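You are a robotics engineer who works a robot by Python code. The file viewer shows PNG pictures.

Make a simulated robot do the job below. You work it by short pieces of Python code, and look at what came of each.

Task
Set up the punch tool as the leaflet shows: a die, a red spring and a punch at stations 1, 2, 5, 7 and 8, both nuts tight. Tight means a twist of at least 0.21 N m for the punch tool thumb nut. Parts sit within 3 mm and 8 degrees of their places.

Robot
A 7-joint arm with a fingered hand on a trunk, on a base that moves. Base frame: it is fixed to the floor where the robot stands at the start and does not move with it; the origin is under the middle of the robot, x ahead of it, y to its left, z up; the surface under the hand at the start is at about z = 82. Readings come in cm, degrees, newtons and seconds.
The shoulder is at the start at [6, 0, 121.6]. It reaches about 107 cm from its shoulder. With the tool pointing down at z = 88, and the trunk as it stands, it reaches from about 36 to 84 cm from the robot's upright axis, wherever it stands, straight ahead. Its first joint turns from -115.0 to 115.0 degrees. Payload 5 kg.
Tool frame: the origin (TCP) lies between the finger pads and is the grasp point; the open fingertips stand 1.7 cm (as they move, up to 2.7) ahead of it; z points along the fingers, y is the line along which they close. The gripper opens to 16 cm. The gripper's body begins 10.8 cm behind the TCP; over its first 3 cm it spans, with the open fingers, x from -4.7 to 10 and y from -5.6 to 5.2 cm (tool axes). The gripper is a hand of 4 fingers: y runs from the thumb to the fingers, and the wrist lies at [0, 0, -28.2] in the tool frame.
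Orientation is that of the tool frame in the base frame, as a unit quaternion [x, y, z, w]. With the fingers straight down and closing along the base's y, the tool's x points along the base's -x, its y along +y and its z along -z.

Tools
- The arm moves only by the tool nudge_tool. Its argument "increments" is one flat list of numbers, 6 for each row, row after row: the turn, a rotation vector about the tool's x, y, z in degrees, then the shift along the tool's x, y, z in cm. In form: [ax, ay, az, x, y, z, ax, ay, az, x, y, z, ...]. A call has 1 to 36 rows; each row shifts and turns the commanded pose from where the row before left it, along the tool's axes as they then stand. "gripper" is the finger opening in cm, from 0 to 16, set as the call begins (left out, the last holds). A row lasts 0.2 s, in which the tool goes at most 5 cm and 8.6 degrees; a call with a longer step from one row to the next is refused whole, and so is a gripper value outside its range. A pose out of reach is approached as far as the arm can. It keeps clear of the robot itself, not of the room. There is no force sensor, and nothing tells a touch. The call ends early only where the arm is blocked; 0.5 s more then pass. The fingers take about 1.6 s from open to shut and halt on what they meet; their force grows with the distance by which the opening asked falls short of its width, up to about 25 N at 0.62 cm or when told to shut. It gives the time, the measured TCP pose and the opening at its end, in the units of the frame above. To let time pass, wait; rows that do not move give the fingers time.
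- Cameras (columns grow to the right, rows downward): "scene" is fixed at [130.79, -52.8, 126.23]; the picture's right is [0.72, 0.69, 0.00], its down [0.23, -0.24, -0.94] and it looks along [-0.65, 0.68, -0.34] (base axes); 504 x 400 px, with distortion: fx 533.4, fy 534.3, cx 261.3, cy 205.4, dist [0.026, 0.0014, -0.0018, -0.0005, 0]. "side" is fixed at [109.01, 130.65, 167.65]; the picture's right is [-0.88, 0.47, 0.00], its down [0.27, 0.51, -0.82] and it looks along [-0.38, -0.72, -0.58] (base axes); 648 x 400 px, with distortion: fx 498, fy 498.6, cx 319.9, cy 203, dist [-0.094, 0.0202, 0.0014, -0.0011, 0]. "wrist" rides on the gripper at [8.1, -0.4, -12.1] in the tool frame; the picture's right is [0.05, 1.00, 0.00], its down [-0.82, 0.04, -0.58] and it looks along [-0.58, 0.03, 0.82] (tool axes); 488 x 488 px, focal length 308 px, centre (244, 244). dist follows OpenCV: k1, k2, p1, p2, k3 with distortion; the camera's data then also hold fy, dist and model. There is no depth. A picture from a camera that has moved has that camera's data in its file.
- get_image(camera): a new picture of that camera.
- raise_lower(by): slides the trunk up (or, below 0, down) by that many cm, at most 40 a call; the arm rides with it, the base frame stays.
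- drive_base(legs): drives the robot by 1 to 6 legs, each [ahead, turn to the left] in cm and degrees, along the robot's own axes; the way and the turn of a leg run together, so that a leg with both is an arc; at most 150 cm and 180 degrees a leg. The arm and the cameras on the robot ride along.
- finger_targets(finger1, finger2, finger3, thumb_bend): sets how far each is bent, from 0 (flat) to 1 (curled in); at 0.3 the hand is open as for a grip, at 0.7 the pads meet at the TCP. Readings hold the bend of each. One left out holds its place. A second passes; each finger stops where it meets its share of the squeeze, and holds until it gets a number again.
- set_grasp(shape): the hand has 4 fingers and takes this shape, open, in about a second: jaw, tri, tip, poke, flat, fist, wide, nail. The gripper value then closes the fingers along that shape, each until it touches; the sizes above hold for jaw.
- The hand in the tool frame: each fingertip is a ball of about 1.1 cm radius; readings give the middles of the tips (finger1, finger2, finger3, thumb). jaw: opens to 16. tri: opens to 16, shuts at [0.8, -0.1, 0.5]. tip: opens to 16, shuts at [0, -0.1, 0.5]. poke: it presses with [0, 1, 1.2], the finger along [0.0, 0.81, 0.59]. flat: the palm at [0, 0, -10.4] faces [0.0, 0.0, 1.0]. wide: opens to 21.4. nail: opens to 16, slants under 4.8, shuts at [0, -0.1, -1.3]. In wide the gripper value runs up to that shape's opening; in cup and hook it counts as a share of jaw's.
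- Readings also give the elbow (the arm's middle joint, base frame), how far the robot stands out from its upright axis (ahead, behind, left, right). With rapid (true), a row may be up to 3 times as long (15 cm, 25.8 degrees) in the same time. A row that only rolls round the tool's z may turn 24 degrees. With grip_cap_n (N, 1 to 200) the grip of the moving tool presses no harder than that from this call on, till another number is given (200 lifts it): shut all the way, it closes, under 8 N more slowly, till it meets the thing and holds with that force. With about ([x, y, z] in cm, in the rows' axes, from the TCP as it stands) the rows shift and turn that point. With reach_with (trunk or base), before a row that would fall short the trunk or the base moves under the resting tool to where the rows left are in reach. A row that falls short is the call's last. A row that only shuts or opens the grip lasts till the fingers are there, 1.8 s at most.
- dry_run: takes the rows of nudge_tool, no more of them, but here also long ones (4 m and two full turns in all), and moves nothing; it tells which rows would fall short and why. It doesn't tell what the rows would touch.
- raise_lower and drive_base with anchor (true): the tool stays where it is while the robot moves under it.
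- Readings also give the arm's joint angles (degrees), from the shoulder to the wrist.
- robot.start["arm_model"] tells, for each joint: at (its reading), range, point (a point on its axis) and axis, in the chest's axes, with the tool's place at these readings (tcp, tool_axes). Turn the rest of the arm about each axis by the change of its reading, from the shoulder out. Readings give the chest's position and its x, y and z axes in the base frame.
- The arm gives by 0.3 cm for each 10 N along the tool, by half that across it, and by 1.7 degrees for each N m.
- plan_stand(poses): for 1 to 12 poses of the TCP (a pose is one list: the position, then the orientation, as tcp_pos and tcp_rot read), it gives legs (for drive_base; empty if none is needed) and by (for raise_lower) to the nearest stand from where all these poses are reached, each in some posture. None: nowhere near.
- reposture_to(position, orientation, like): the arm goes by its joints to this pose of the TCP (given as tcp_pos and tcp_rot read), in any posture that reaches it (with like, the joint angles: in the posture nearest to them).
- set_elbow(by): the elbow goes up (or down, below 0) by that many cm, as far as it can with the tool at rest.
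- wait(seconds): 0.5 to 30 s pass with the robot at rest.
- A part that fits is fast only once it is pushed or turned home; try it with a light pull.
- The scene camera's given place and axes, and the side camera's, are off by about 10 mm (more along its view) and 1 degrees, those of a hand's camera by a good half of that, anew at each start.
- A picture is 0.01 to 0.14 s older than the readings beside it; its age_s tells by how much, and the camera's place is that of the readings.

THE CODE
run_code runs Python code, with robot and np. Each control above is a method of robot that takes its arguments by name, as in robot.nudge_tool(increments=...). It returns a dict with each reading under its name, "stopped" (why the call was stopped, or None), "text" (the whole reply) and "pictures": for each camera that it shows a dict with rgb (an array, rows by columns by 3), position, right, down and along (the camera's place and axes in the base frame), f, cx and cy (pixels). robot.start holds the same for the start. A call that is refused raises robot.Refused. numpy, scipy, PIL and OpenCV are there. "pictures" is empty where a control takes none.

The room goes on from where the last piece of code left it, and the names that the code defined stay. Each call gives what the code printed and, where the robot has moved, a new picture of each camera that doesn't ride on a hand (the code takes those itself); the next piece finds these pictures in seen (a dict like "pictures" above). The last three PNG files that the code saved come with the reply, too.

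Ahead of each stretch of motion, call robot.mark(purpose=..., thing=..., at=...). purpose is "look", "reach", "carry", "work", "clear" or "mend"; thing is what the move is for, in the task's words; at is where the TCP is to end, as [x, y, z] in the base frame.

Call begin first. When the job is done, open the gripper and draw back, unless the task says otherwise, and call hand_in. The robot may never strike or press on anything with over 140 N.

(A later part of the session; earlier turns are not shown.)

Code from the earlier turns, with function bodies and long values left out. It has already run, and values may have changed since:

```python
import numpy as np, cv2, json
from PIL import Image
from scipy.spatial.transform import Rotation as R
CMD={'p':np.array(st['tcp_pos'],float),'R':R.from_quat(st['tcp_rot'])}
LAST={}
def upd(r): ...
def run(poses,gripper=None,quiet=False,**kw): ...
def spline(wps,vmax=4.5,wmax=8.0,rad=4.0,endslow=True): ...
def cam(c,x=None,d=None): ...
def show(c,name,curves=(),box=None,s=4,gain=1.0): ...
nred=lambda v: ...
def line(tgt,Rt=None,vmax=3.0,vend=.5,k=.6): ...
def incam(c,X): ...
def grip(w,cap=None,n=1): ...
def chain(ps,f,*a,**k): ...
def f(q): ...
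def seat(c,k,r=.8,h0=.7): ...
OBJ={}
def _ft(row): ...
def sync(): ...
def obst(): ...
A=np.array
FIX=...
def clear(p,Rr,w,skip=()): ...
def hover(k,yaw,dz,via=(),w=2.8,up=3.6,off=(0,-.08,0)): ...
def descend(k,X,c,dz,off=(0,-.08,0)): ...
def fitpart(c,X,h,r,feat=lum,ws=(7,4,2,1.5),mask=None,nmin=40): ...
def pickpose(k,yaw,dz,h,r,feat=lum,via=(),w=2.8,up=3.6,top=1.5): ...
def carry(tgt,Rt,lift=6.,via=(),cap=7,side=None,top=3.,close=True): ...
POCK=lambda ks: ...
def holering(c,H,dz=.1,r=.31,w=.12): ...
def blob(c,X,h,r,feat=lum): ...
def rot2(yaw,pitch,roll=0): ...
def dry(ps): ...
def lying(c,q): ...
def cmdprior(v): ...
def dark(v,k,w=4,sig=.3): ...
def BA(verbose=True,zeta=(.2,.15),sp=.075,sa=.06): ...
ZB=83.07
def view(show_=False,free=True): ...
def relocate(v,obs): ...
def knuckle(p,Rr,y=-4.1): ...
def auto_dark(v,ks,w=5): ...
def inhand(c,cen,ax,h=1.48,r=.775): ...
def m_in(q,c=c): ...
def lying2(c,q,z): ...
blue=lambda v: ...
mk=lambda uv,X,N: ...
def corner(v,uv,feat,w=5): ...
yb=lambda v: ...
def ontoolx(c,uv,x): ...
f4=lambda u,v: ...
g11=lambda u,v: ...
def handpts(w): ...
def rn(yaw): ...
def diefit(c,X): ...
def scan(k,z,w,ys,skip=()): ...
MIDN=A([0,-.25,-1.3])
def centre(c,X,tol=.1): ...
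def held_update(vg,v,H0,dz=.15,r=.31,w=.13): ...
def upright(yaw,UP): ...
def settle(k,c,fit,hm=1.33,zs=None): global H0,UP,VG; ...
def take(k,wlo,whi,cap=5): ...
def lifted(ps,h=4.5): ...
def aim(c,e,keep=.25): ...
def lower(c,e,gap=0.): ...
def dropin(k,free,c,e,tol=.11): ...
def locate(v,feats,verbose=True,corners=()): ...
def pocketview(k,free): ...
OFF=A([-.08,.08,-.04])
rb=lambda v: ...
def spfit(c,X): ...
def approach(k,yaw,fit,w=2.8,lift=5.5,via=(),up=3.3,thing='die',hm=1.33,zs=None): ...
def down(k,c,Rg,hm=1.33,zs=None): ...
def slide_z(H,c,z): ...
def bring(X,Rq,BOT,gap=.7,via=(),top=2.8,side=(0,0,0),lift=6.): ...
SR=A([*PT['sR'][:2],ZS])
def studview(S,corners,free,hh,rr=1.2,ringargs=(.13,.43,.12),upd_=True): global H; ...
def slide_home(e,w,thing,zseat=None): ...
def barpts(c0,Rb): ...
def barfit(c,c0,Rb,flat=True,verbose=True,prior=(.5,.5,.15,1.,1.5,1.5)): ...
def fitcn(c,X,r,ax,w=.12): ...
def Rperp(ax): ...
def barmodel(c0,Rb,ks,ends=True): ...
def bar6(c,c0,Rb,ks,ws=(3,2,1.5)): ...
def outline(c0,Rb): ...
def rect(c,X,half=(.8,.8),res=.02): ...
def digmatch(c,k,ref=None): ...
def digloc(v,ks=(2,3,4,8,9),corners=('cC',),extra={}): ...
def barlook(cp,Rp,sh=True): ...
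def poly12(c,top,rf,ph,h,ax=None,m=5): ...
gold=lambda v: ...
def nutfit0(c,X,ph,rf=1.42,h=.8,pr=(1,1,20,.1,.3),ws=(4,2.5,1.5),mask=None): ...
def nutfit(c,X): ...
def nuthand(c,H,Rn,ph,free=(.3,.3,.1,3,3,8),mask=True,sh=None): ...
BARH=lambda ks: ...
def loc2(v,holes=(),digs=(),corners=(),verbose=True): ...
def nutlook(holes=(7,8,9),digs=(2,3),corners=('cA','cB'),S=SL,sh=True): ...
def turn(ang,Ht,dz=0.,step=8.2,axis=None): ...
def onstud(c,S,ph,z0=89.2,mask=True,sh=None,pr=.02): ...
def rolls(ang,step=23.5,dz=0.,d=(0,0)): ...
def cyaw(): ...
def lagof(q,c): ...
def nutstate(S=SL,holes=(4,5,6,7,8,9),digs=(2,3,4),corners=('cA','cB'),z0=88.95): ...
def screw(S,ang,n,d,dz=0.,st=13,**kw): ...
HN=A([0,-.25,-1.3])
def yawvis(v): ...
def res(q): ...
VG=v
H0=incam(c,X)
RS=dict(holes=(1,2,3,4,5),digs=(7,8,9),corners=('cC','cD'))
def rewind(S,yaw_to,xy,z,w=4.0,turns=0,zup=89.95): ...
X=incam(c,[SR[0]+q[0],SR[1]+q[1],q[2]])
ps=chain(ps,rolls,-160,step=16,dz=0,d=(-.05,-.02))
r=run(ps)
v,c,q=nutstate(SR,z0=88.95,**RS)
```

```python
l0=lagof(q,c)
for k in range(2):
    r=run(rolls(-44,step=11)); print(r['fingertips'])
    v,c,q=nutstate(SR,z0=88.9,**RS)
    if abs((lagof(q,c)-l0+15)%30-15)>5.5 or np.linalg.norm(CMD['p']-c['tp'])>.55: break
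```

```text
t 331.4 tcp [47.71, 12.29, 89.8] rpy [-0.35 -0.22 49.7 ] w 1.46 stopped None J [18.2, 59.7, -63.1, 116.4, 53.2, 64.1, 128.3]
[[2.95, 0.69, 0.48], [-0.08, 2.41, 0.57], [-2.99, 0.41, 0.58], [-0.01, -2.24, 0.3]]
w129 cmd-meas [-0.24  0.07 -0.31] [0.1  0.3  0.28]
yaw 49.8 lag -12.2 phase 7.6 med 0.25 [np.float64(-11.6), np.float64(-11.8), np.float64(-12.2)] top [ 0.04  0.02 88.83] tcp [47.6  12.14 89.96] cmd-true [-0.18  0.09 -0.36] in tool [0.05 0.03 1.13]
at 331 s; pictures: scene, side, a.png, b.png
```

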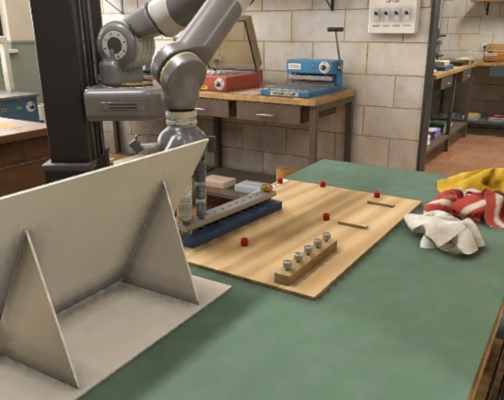

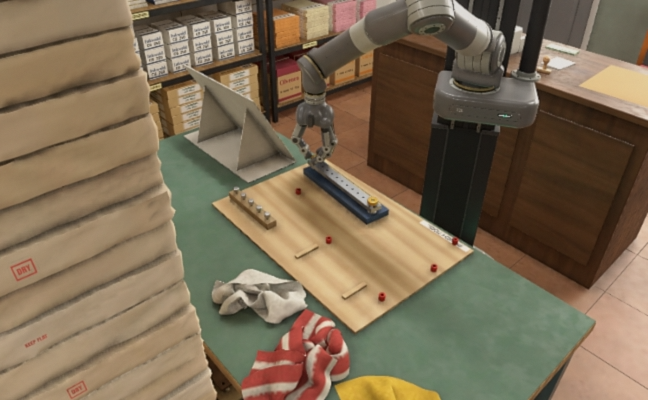

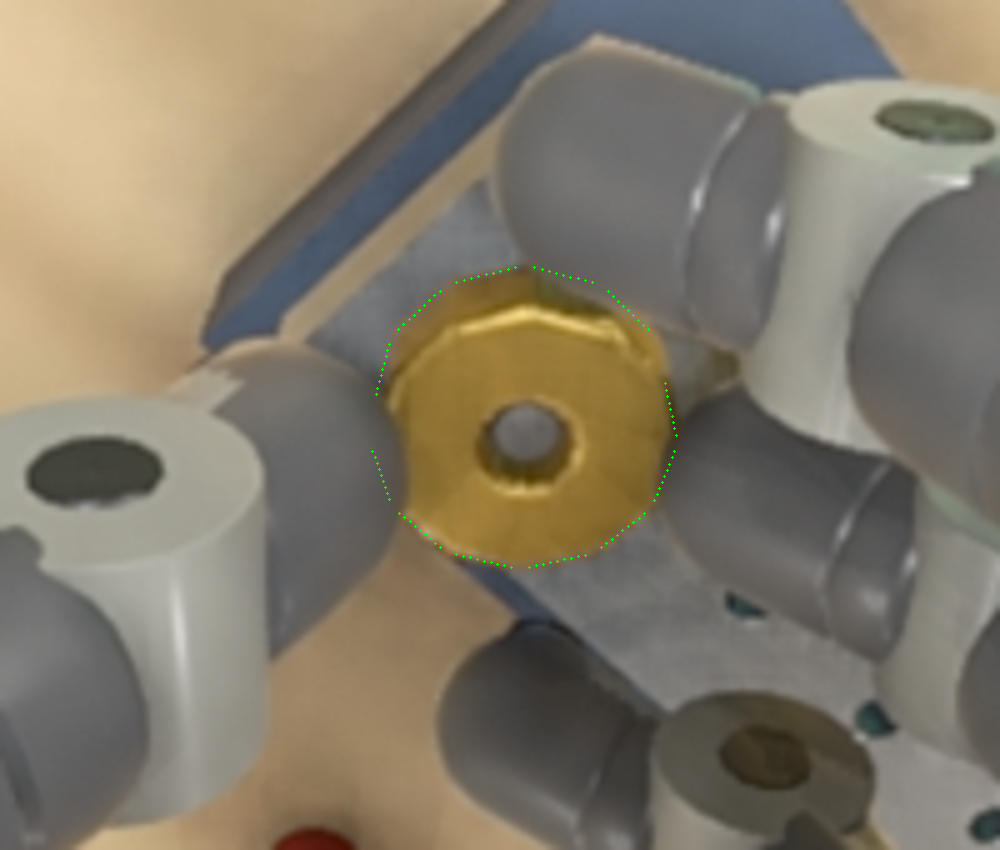

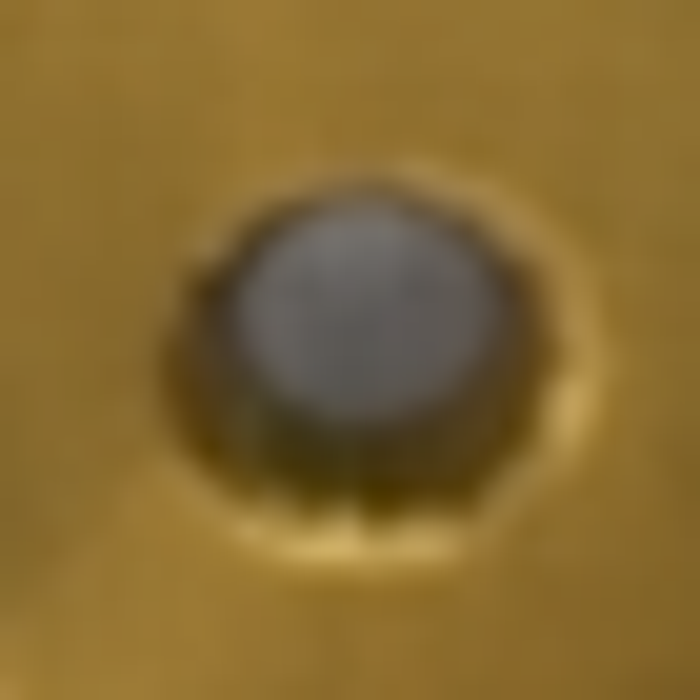

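```python
robot.mark(purpose='reach',thing='thumb nut',at=[float(SR[0]),float(SR[1]),87.65])
r=grip(4.0); assert r['fingertips'][1][1]>2.8 and r['fingertips'][3][1]<-3.0
tot=(-52.6-cyaw())%360; p=CMD['p']
ps=rolls(94,dz=90.1-p[2]); ps=chain(ps,rolls,tot-94,dz=0,d=(.15,.15)); r=run(ps)
r=upd(robot.set_grasp(shape='nail'))
Rg=rn(-52.6); tgt=A([SR[0]+.01,SR[1]+.03,88.93])-Rg.apply(HN)+[-.06,.12,.03]; p=CMD['p']; R0=CMD['R']; rv=(R0.inv()*Rg).as_rotvec()
zs=[90.1,90.1,90.1,90.05,89.95,89.8,89.6,89.4,89.2,89.0]
ps=[(A([*(p+(tgt-p)*min(1,(k+1)/5))[:2],z]),R0*R.from_rotvec(rv*min(1,(k+1)/5))) for k,z in enumerate(zs)]
r=run(ps,gripper=3.9); print(r['fingertips'],tgt)
assert r['fingertips'][3][1]>-3.6 and r['fingertips'][3][2]<-1.25 and r['fingertips'][1][2]<-1.0
v,c,q=nutstate(SR,z0=88.9,**RS); X=A([SR[0]+q[0],SR[1]+q[1],88.92]); e=c['tp']+c['tR'].apply(HN)-X; print(e)
r=run(line(CMD['p']-e+[0,0,.04],vmax=.7,vend=.3))
v,c,q=nutstate(SR,z0=88.9,**RS)
```

```text
t 332.5 tcp [47.43, 12.18, 89.86] rpy [ 0.06 -0.15 50.05] w 4.39 stopped None J [18.5, 59.8, -62.8, 116.3, 52.9, 64.3, 128.0]
t 335.2 tcp [47.7, 12.21, 90.13] rpy [  0.05  -0.1  -52.46] w 4.16 stopped None J [64.9, 35.1, -3.6, 116.3, -4.2, 33.1, -71.2]
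t 338.6 tcp [47.71, 12.44, 89.0] rpy [  2.41   0.04 -52.72] w 4.42 stopped None J [68.2, 36.2, -1.1, 116.9, -1.3, 30.1, -73.2]
[[3.03, 12.01, -1.09], [0.03, 3.06, -1.13], [-2.98, 12.06, -1.07], [0.03, -3.55, -1.26]] [47.7  12.44 87.67]
w130 cmd-meas [-0.15  0.06 -0.08] [-0.12 -0.05  0.14]
yaw -52.6 lag -1.8 phase 5.6 med 0.15 [np.float64(-1.7), np.float64(-1.8), np.float64(-1.8)] top [-0.02  0.03 89.03] tcp [47.81 12.38 89.15] cmd-true [-0.11  0.06 -0.15] in tool [ 0.01 -0.41  0.1 ]
[0.09 0.05 1.52]
t 339.6 tcp [47.86, 12.42, 87.62] rpy [  2.41   0.04 -52.72] w 3.88 stopped None J [68.5, 38.0, -0.8, 116.6, -0.8, 28.2, -72.9]
w131 cmd-meas [-0.24  0.07 -0.26] [-0.12 -0.07  0.03]
yaw -52.6 lag -1.8 phase 5.6 med 0.11 [np.float64(-2.8), np.float64(-2.9), np.float64(-1.8)] top [-0.06  0.06 89.11] tcp [47.81 12.34 87.73] cmd-true [-0.2   0.04 -0.2 ] in tool [ 0.08 -0.34 -1.4 ]
at 340 s; pictures: scene, side, a.png, b.png
```

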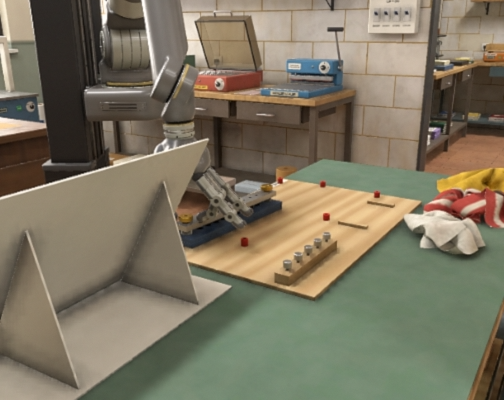

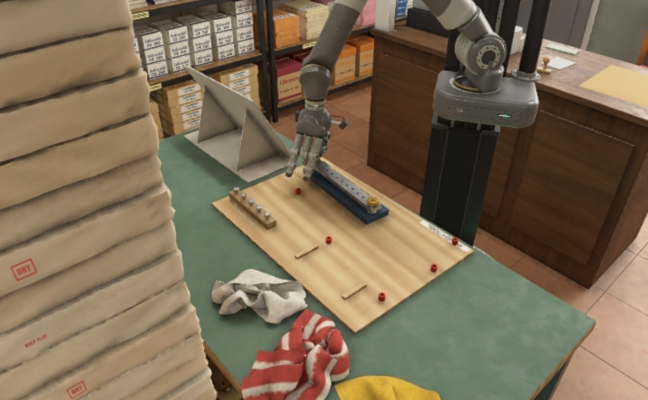

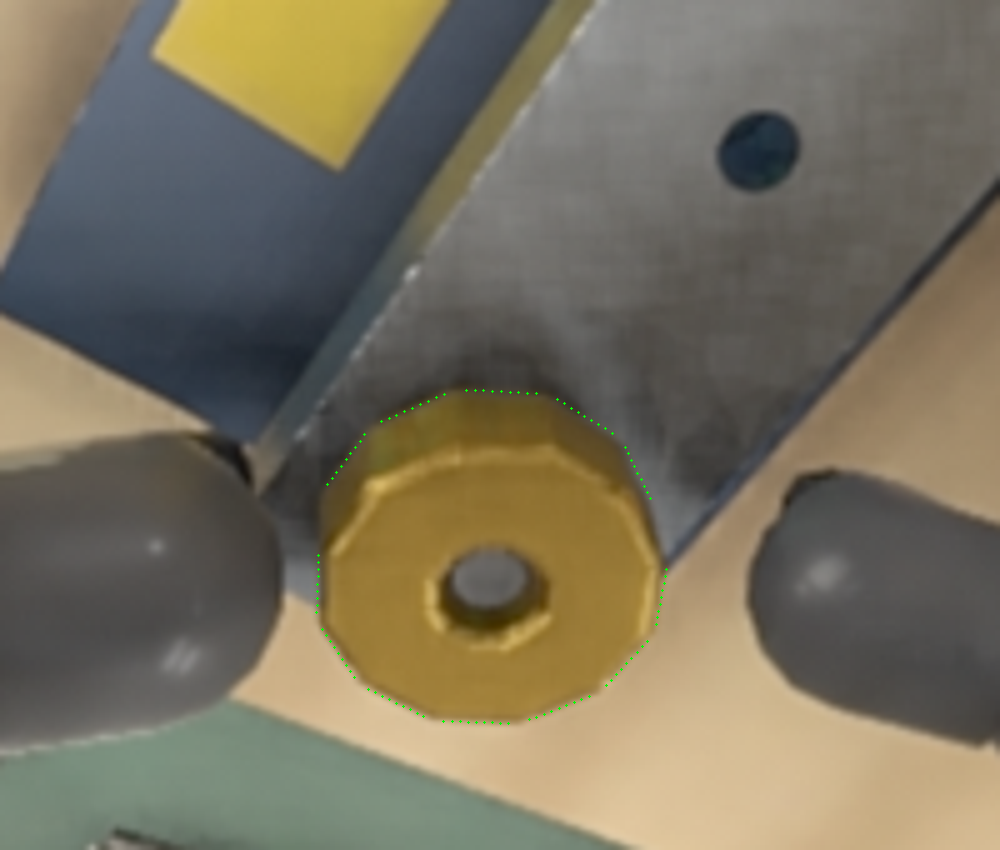

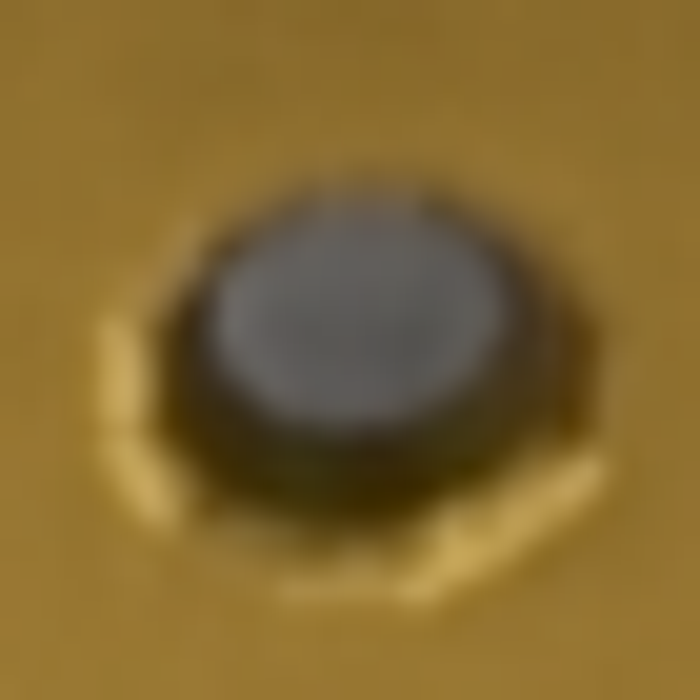

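```python
r=grip(0,25); print(r['fingertips'],r['bend'])
v,c,q=nutstate(SR,z0=88.9,**RS); Ht=incam(c,[SR[0]+q[0],SR[1]+q[1],q[2]]); yawvis(v)
assert r['gripper_width']<2.45
robot.mark(purpose='work',thing='thumb nut',at=[float(SR[0]),float(SR[1]),87.65])
r=run(turn(-20,Ht,step=5)); print(r['fingertips'])
v,c,q=nutstate(SR,z0=88.9,**RS); yawvis(v)
```

```text
t 341.1 tcp [47.71, 12.51, 87.74] rpy [  2.46   0.2  -52.72] w 2.22 stopped None J [68.4, 38.1, -0.8, 116.7, -0.7, 28.1, -72.8]
[[2.99, 10.98, -0.41], [-0.04, 1.86, -1.38], [-3.03, 11.29, -0.51], [0.02, -2.67, -1.39]] [0.14, 0.71, 0.13, 0.53]
w132 cmd-meas [-0.19  0.02 -0.24] [-0.07 -0.19  0.12]
yaw -52.6 lag -1.1 phase 6.3 med 0.07 [np.float64(-1.0), np.float64(-1.1), np.float64(-1.1)] top [-0.05  0.05 89.06] tcp [47.79 12.39 87.65] cmd-true [-0.17 -0.01 -0.12] in tool [ 0.01 -0.34 -1.42]
w132 ['kb1', 'kb2', 'kb3', 'cC'] cmd-true [-0.18 -0.02 -0.1 ] [-0.04 -0.19 -0.03]
t 342.4 tcp [47.91, 12.32, 87.7] rpy [  2.68  -0.17 -72.25] w 2.15 stopped None J [64.0, 38.0, -5.7, 117.3, 6.0, 26.9, -58.3]
[[2.99, 10.42, 0.13], [-0.04, 1.86, -1.38], [-2.95, 9.49, 0.54], [0.02, -2.67, -1.39]]
w133 cmd-meas [-0.22 -0.07  0.  ] [ 0.04  0.11 -0.43]
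yaw -72.1 lag 2.8 phase 20.6 med 0.08 [np.float64(2.8), np.float64(2.7), np.float64(2.8)] top [-0.02  0.05 88.9 ] tcp [47.91 12.22 87.5 ] cmd-true [-0.23  0.03  0.03] in tool [ 0.06 -0.36 -1.41]
w133 ['kb1', 'kb2', 'cC', 'cD'] cmd-true [-0.23  0.02 -0.  ] [ 0.03  0.1  -0.41]
at 342 s; pictures: scene, side, a.png, b.png
```

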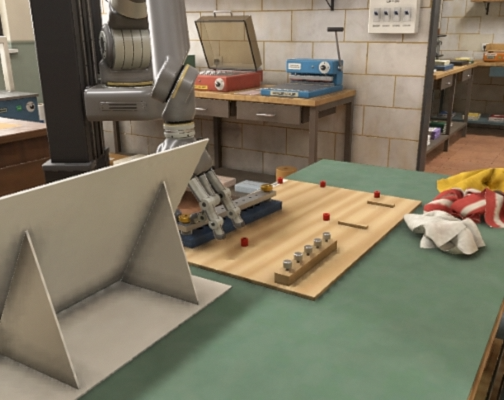

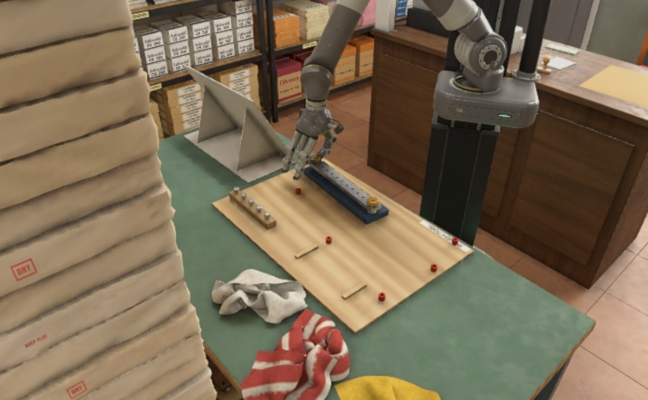

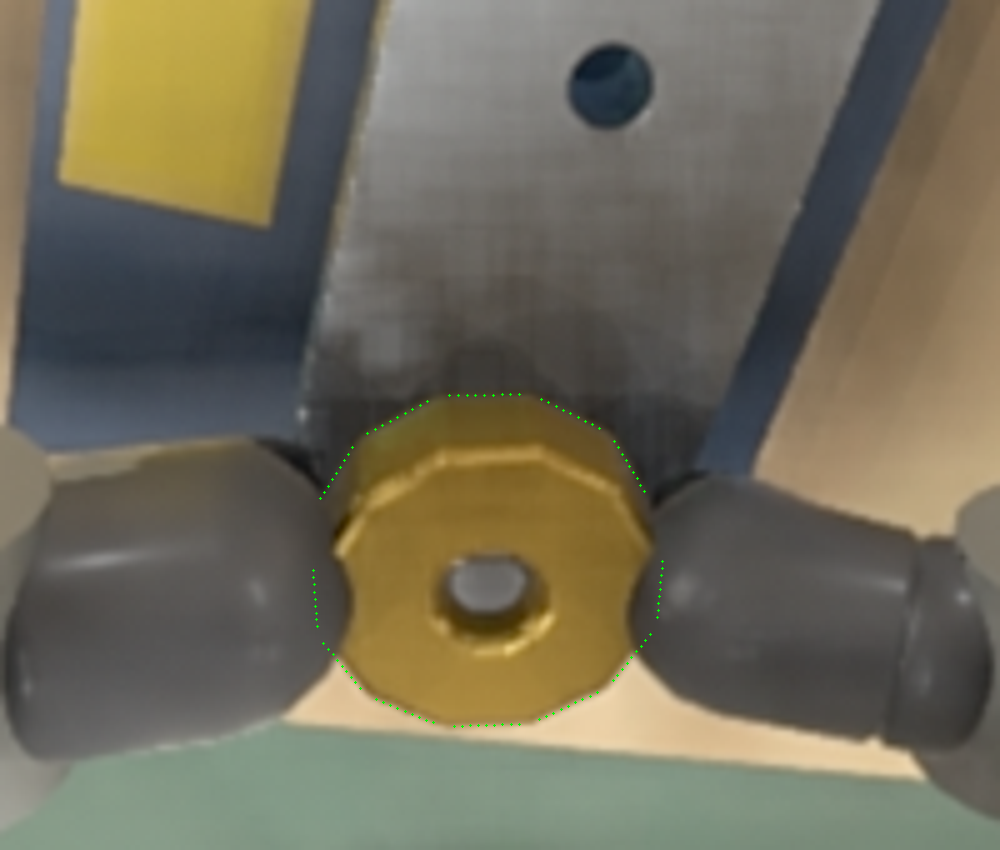

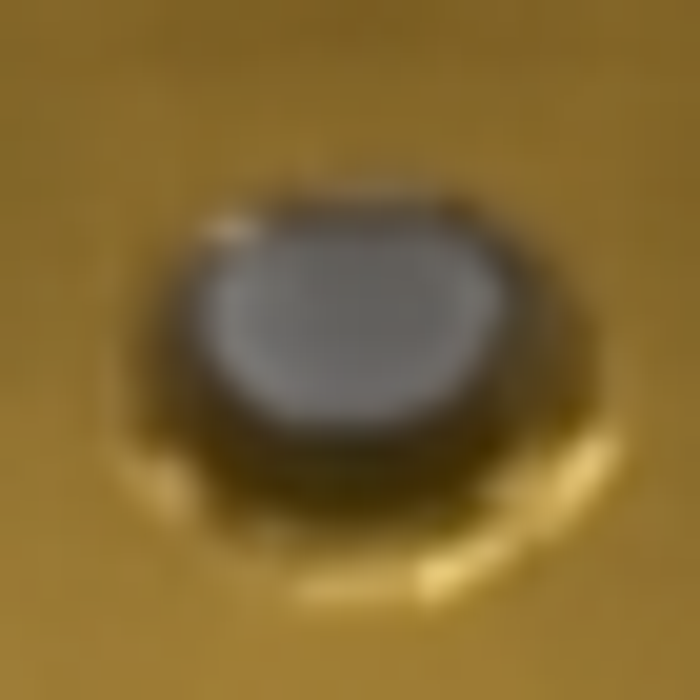

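```python
r=run(turn(-16,Ht,step=5.4)); print(r['fingertips'])
v,c,q=nutstate(SR,z0=88.9,**RS); yawvis(v)
```

```text
t 343.4 tcp [47.87, 12.08, 87.69] rpy [  2.52   0.2  -88.21] w 2.11 stopped None J [60.4, 38.2, -9.8, 117.2, 11.1, 27.5, -46.8]
[[3.01, 10.0, 0.39], [-0.04, 1.86, -1.38], [-3.06, 9.56, 0.37], [0.02, -2.67, -1.39]]
w134 cmd-meas [-0.36  0.13 -0.13] [-0.27  0.14 -0.35]
yaw -88.2 lag 6.8 phase 8.6 med 0.11 [np.float64(-11.8), np.float64(6.8), np.float64(6.7)] top [-0.03  0.07 89.02] tcp [47.91 12.06 87.66] cmd-true [-0.21  0.08 -0.13] in tool [ 0.13 -0.36 -1.38]
w134 ['kb1', 'kb2', 'cC', 'cD'] cmd-true [-0.21  0.06 -0.15] [-0.24  0.14 -0.37]
at 343 s; pictures: scene, side, a.png, b.png
```

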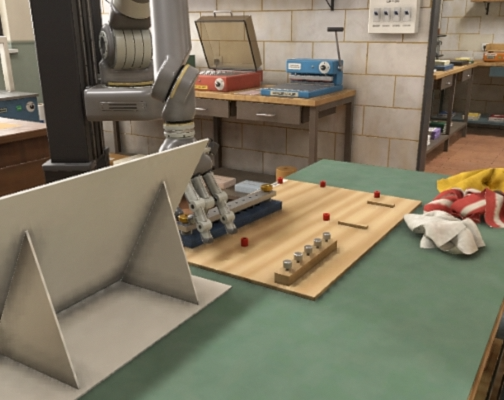

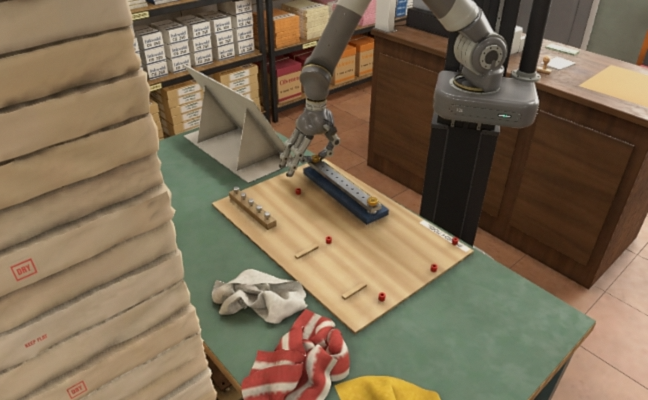

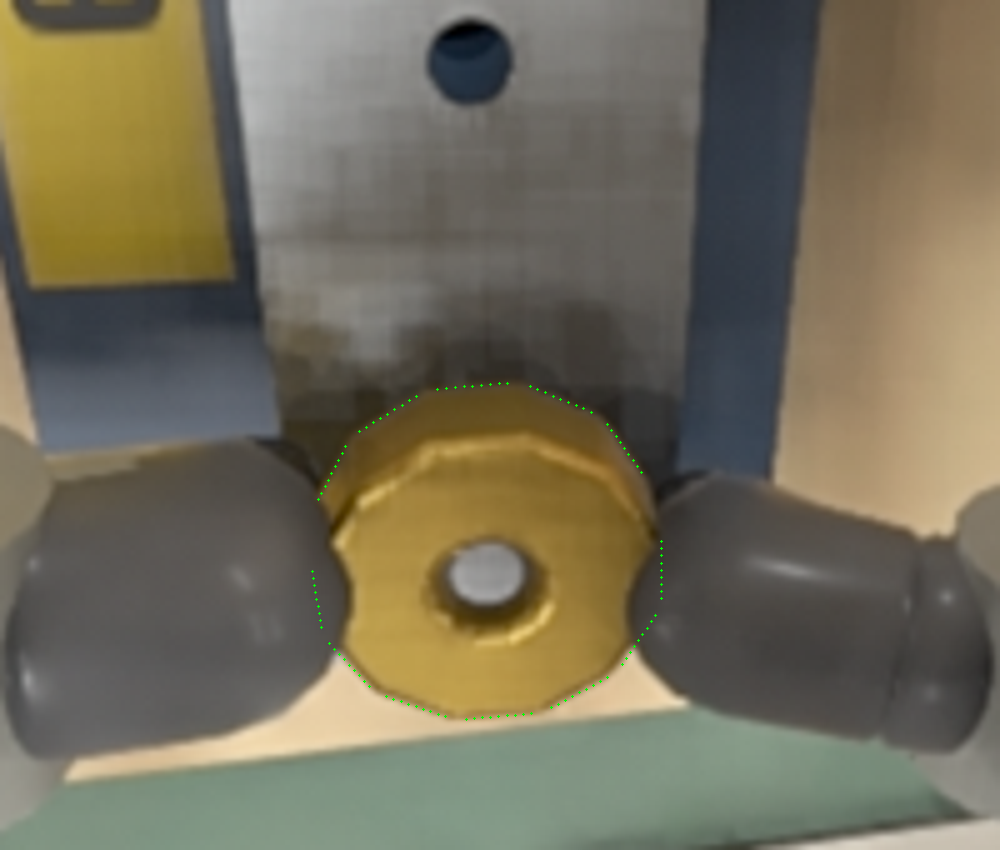

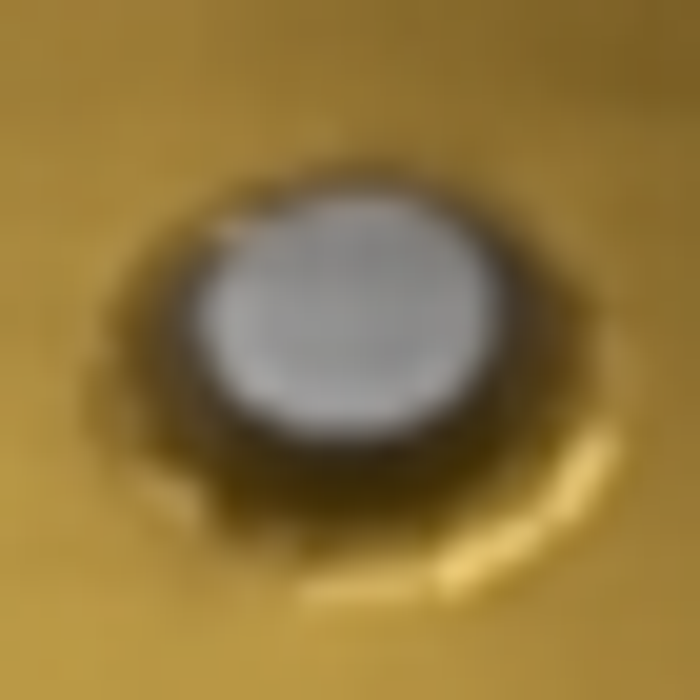

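```python
P0=CMD['p']+CMD['R'].apply(Ht)
r=run(turn(-17,Ht,step=5.7,axis=P0+CMD['R'].apply([.06,0,0]))); print(r['fingertips'])
v,c,q=nutstate(SR,z0=88.9,**RS); yawvis(v)
```

```text
t 344.4 tcp [47.63, 11.62, 87.47] rpy [   2.61    0.04 -105.85] w 2.09 stopped None J [55.8, 38.7, -14.8, 117.6, 16.6, 27.5, -33.6]
[[3.01, 10.0, 0.39], [-0.04, 1.86, -1.38], [-3.06, 9.56, 0.37], [0.02, -2.67, -1.39]]
w135 cmd-meas [-0.13  0.45 -0.07] [0.16 0.17 0.25]
yaw -105.8 lag -12.9 phase 1.3 med 0.13 [np.float64(-12.9), np.float64(-11.8), np.float64(-12.8)] top [ 0.    0.06 88.99] tcp [47.8  11.64 87.64] cmd-true [-0.13  0.45 -0.11] in tool [ 0.42 -0.36 -1.37]
w135 ['kb1', 'kb2', 'cD'] cmd-true [-0.12  0.42 -0.18] [0.19 0.19 0.24]
at 344 s; pictures: scene, side, a.png, b.png
```

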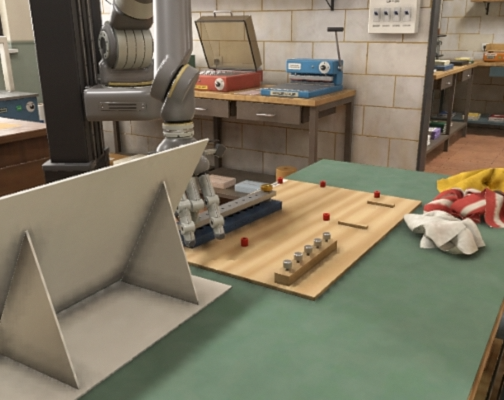

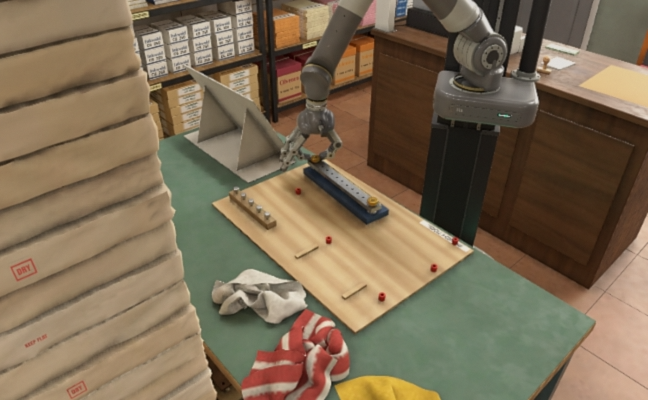

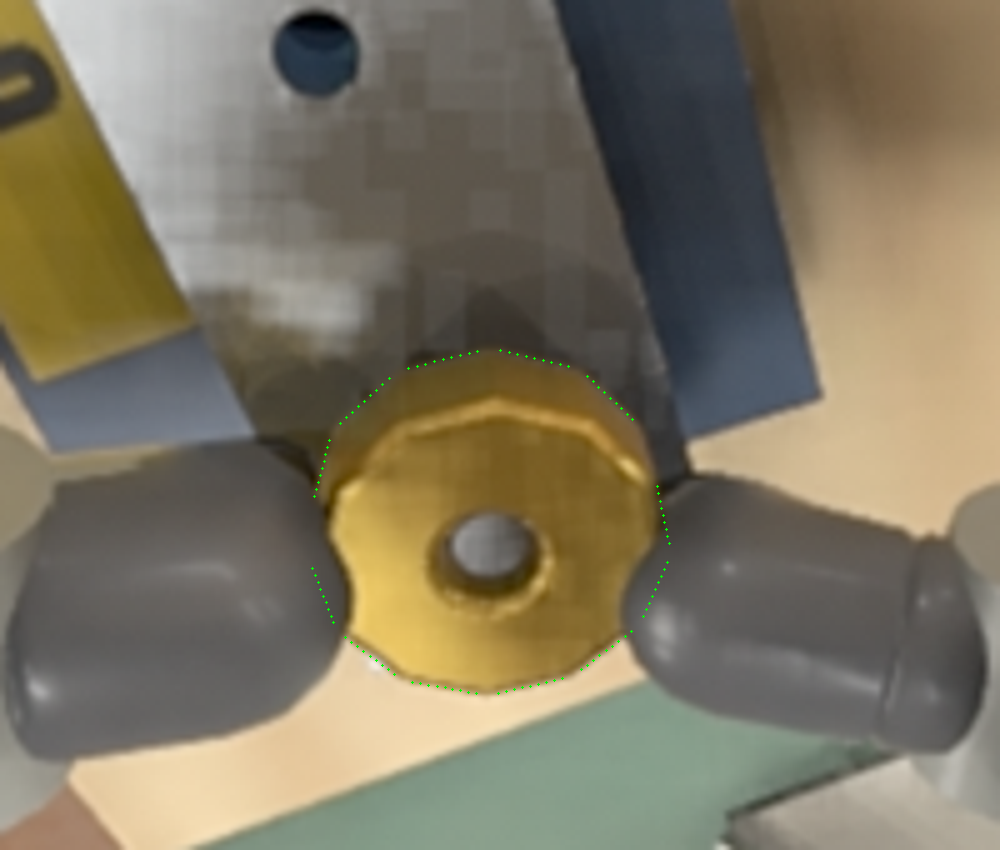

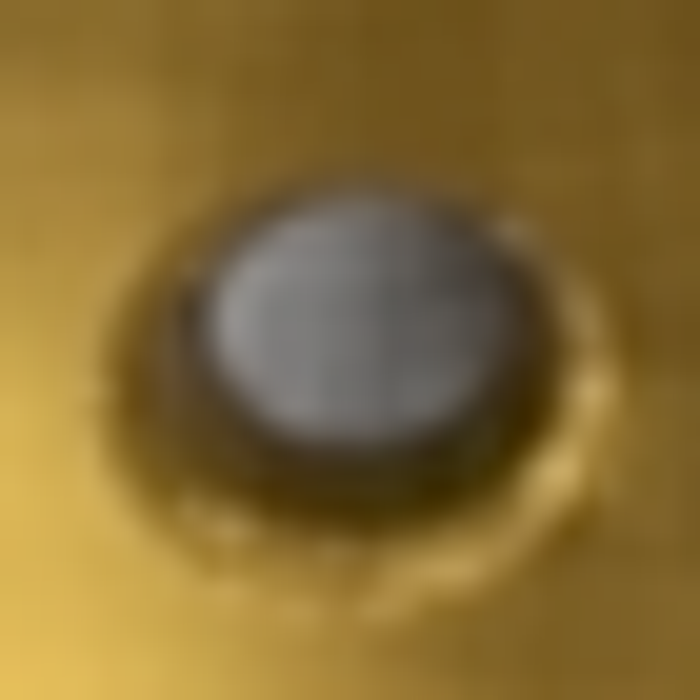

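```python
FIX['sR']=(SR[:2].copy(),SR[:2].copy(),1.5,88.97)
FIX['rack']=(A([70.95,29.9]),A([74.4,13.0]),1.6,85.06)
HREL=True
for k in ('r5','r4','r3','r2','r1'): scan(k,ZB,2.8,range(-140,-20,10))
for vv in ('w117','w107','w78'):
    cc=cam(vv); X,cv=fitpart(cc,A([*OBJ['r5'][:2],84.36]),1.38,.77,feat=nred); 
```

```text
r5 [(-140, 2.2, 'base'), (-130, 1.6, 'base'), (-120, 1.1, 'rack'), (-110, 0.2, 'rack'), (-100, -0.3, 'rack'), (-90, -0.4, 'rack'), (-80, -0.2, 'rack'), (-70, -0.4, 'rack'), (-60, -0.4, 'rack'), (-50, 0.0, 'rack'), (-40, 0.8, 'rack'), (-30, 2.0, 'base')]
r4 [(-140, 1.6, 'st1'), (-130, 1.2, 'st1'), (-120, 0.8, 'st1'), (-110, 0.4, 'st1'), (-100, -1.1, 'st1'), (-90, -0.2, 'st1'), (-80, -0.0, 'st1'), (-70, -0.6, 'st1'), (-60, -0.9, 'st1'), (-50, 0.8, 'st1'), (-40, 1.2, 'st1'), (-30, 1.6, 'st1')]
r3 [(-140, -0.1, 'st2'), (-130, 0.3, 'st2'), (-120, 1.2, 'st2'), (-110, -0.2, 'cl2'), (-100, -0.8, 'cl2'), (-90, -0.5, 'cl2'), (-80, -0.5, 'cl2'), (-70, -0.8, 'cl2'), (-60, -0.1, 'cl2'), (-50, 1.2, 'cl2'), (-40, 2.4, 'st2'), (-30, 1.7, 'st2')]
r2 [(-140, 6.7, 'st2'), (-130, 4.9, 'st2'), (-120, 3.7, 'st2'), (-110, 3.0, 'r3'), (-100, 1.8, 'r3'), (-90, 2.0, 'r3'), (-80, 2.5, 'r3'), (-70, 1.6, 'r3'), (-60, 2.4, 'r3'), (-50, 4.2, 'r3'), (-40, 5.6, 'r1'), (-30, 6.3, 'r1')]
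r1 [(-140, 6.5, 'base'), (-130, 6.6, 'base'), (-120, 6.0, 'r2'), (-110, 4.2, 'r2'), (-100, 2.4, 'r2'), (-90, 0.6, 'r2'), (-80, -1.1, 'r2'), (-70, -0.1, 'r2'), (-60, 0.2, 'r2'), (-50, -1.1, 'r2'), (-40, 0.3, 'r2'), (-30, 2.2, 'r2')]
fit [57.26 19.59  0.78] 0.01 64
fit [57.25 19.59  0.76] 0.13 64
fit [57.35 19.57  0.79] 0.1 64
at 344 s; pictures: none, as the robot has not moved
```

```python
def rfit(c,X):
    Y,cv=fitpart(c,A([X[0],X[1],X[2]-.06]),1.38,.775,feat=nred); Y[2]=X[2]; return Y,cv
robot.mark(purpose='clear',thing='thumb nut',at=[float(x) for x in CMD['p']])
r=grip(3.9); print(r['fingertips']); assert r['gripper_width']>3.4
OBJ['r5']=A([57.26,19.58,84.42])
p=CMD['p']; Rg=rn(-128); t=A([*OBJ['r5'][:2],ZB+1.2+3.3])-Rg.apply(MIDN)+OFF
robot.mark(purpose='reach',thing='red spring',at=[float(x) for x in t-[0,0,3.3]])
ps=[(p+[0,0,z],CMD['R']) for z in (.8,2.0)]
ps=chain(ps,spline,[(p+[0,0,3.2],CMD['R']),(t+[-2,-1.5,4.5],rn(-120)),(t+[0,0,2],Rg),(t,Rg)],rad=2.5)
print([clear(q,r_,3.9,['r5']) for q,r_ in ps])
r=run(ps[:2]); 
r=run(ps[2:]+ps[-1:],gripper=2.8)
v=view(); c=cam(v); X,cv=rfit(c,OBJ['r5']); OBJ['r5']=X
show(c,'b.png',[cv],None,2,1.3)
```

```text
t 345.9 tcp [47.8, 11.92, 87.6] rpy [   2.47   -0.15 -105.69] w 3.95 stopped None J [55.3, 38.8, -15.0, 117.6, 16.5, 27.7, -33.2]
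[[3.01, 12.38, -1.36], [0.01, 2.94, -1.17], [-3.0, 12.21, -1.16], [-0.1, -3.31, -1.4]]
[(0.3, 'sR'), (1.1, 'sR'), (2.2, 'sR'), (3.5, 'bar'), (3.4, 'bar'), (3.0, 'bar'), (2.6, 'bar')]
t 346.8 tcp [47.67, 12.04, 89.47] rpy [   2.47   -0.15 -105.69] w 3.96 stopped None J [54.2, 36.3, -16.4, 118.0, 14.8, 30.1, -32.9]
t 348.3 tcp [57.4, 19.67, 86.3] rpy [   2.51   -0.08 -127.9 ] w 2.77 stopped None J [38.7, 48.0, -22.6, 103.3, 20.0, 37.5, -4.6]
w136 cmd-meas [-0.15 -0.07 -0.08] [-0.04  0.09 -0.07]
fit [57.2  19.46  0.78] 0.11 64
at 348 s; pictures: scene, side, b.png
```

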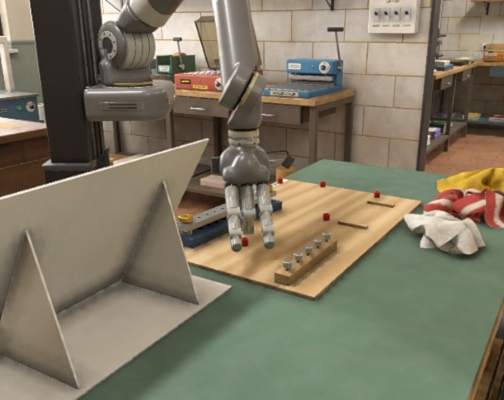

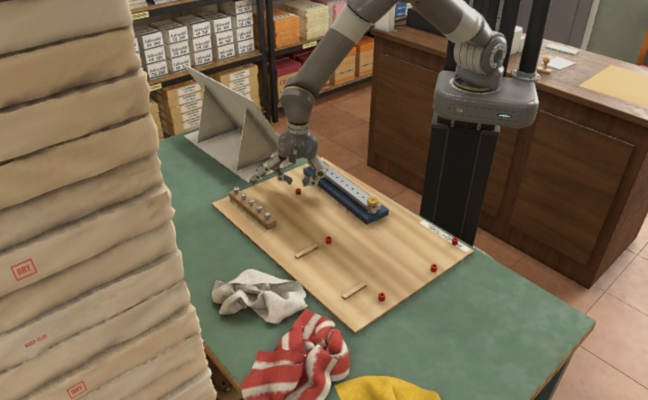

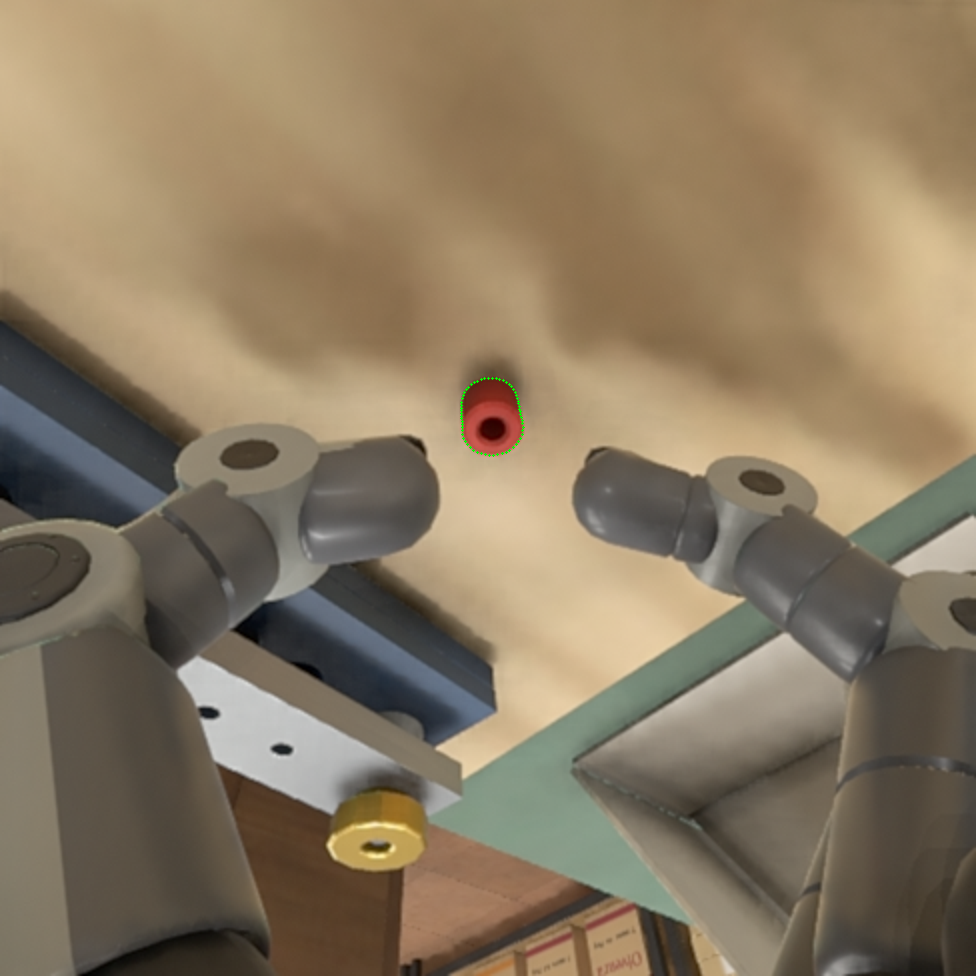

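```python
im=settle('r5',c,rfit,hm=1.22); Image.fromarray(im).save('a.png'); print(LAST['fingertips'])
show(cam(VG),'b.png',[],(60,330,300,488),4,1.5)
```

```text
want [57.44 19.27 83.  ] clear (1.5, 'base')
t 349.7 tcp [57.49, 19.28, 83.14] rpy [   2.46    0.07 -127.89] w 2.8 stopped None J [40.7, 51.7, -20.6, 101.9, 22.3, 34.4, -5.2]
w137 cmd-meas [-0.21  0.24 -0.14] [ 0.04  0.03 -0.18]
fit [57.05 19.61  0.78] 0.1 64
tcp [57.48 19.19 83.01] in tool [ 0.07 -0.53 -1.43]
[[2.99, 12.46, -1.53], [0.04, 2.41, -1.27], [-2.96, 11.79, -0.88], [-0.04, -2.72, -1.42]]
at 350 s; pictures: scene, side, a.png, b.png
```

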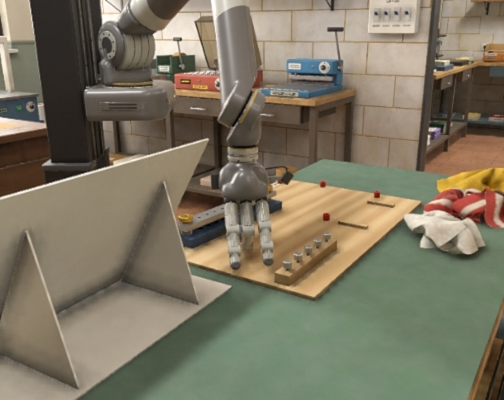

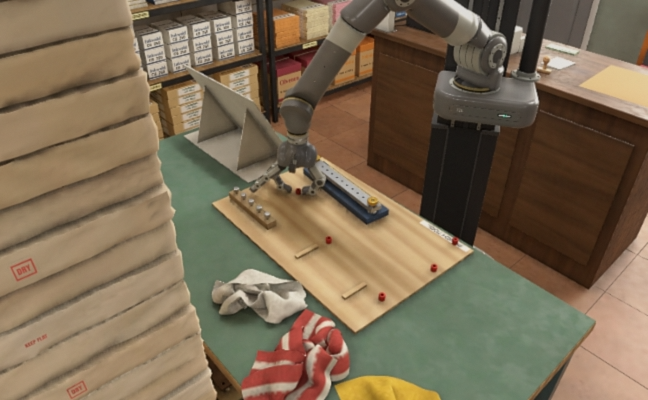

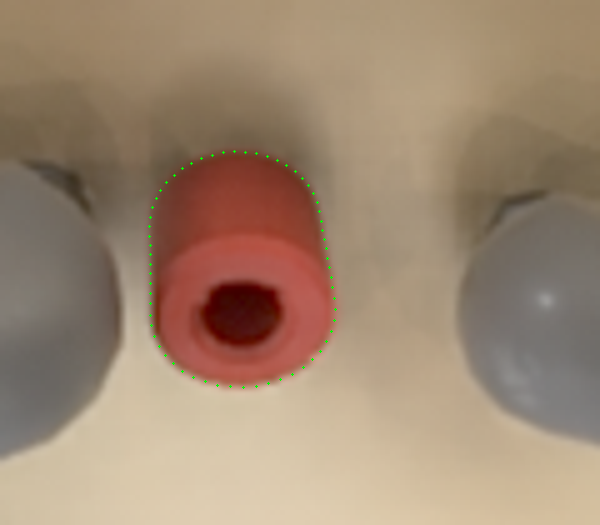

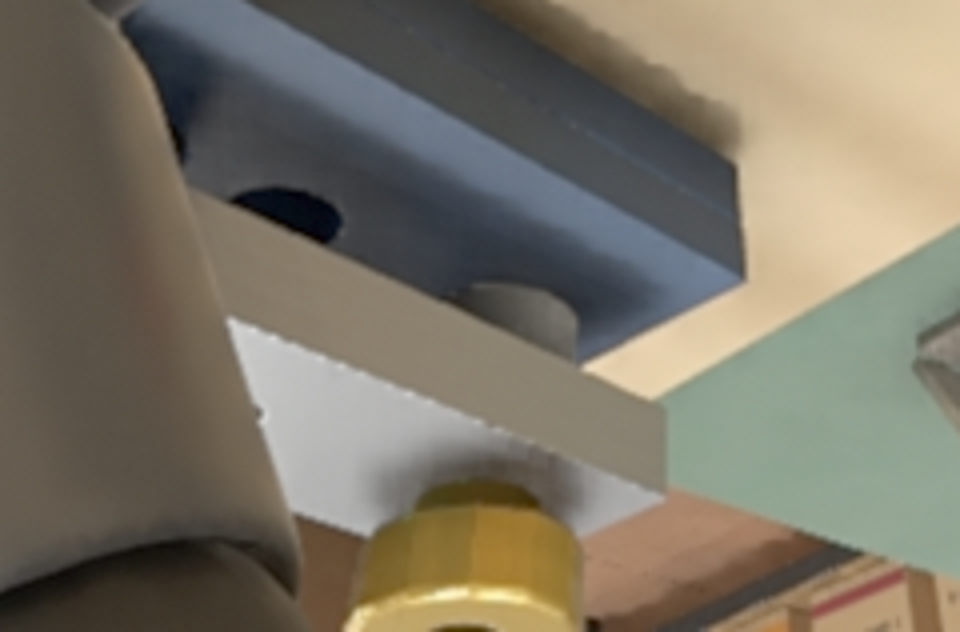

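```python
ST={1:'kb9',2:'kb8',5:'kb5',7:'kb3',8:'kb2'}
def centre(c,X,tol=.1):
    e=A([X[0],X[1],0])-(c['tp']+c['tR'].apply(MIDN)); e[2]=0; xt=c['tR'].apply([1,0,0]); ex=e@xt; ey=np.linalg.norm(e-ex*xt)
    if abs(ex)>tol or ey>1.7*tol:
        run([(CMD['p']+.9*e,CMD['R'])]*2); return True
    return False
c=cam(VG); X=c['tp']+c['tR'].apply(H0); centre(c,X,.13)
v=view(); c=cam(v); X,cv=rfit(c,X); VG=v; H0=incam(c,X); UP=c['tR'].inv().apply([0,0,1]); print(H0)
take('r5',.8,1.6,cap=5)
v=view(); c=cam(v)
i0=show(cam(VG),None,[],(195,185,315,290),5,1.8); i1=show(c,None,[inhand(c,H0-.75*UP,UP,1.38,.775)[0]],(195,185,315,290),5,1.8)
Image.fromarray(np.hstack([i0,i1])).save('a.png')
print(holering(cam(VG),H0,-.0,.36,.12),holering(c,H0,-.0,.36,.12))
```

```text
t 350.3 tcp [57.54, 19.56, 83.05] rpy [   2.51   -0.08 -127.9 ] w 2.8 stopped None J [40.4, 51.6, -20.6, 102.2, 22.4, 34.2, -5.0]
w138 cmd-meas [-0.37  0.18 -0.1 ] [-0.01  0.02 -0.15]
fit [57.03 19.58  0.78] 0.12 64
[-0.08 -0.3  -1.44]
t 351.8 tcp [57.55, 19.54, 83.04] rpy [   2.51   -0.08 -127.9 ] w 1.11 stopped None J [40.4, 51.6, -20.6, 102.1, 22.4, 34.2, -5.0]
[[3.02, 11.37, -0.61], [0.0, 1.48, -1.18], [-3.0, 11.14, -0.42], [0.0, -1.94, -1.36]] [0.12, 0.73, 0.12, 0.57]
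w139 cmd-meas [-0.37  0.2  -0.1 ] [-0.02  0.02 -0.16]
(array([-0.03, -0.32, -1.44]), np.float64(0.349), 0.94) (array([-0.1 , -0.24, -1.44]), np.float64(0.348), 1.0)
at 352 s; pictures: scene, side, a.png
```

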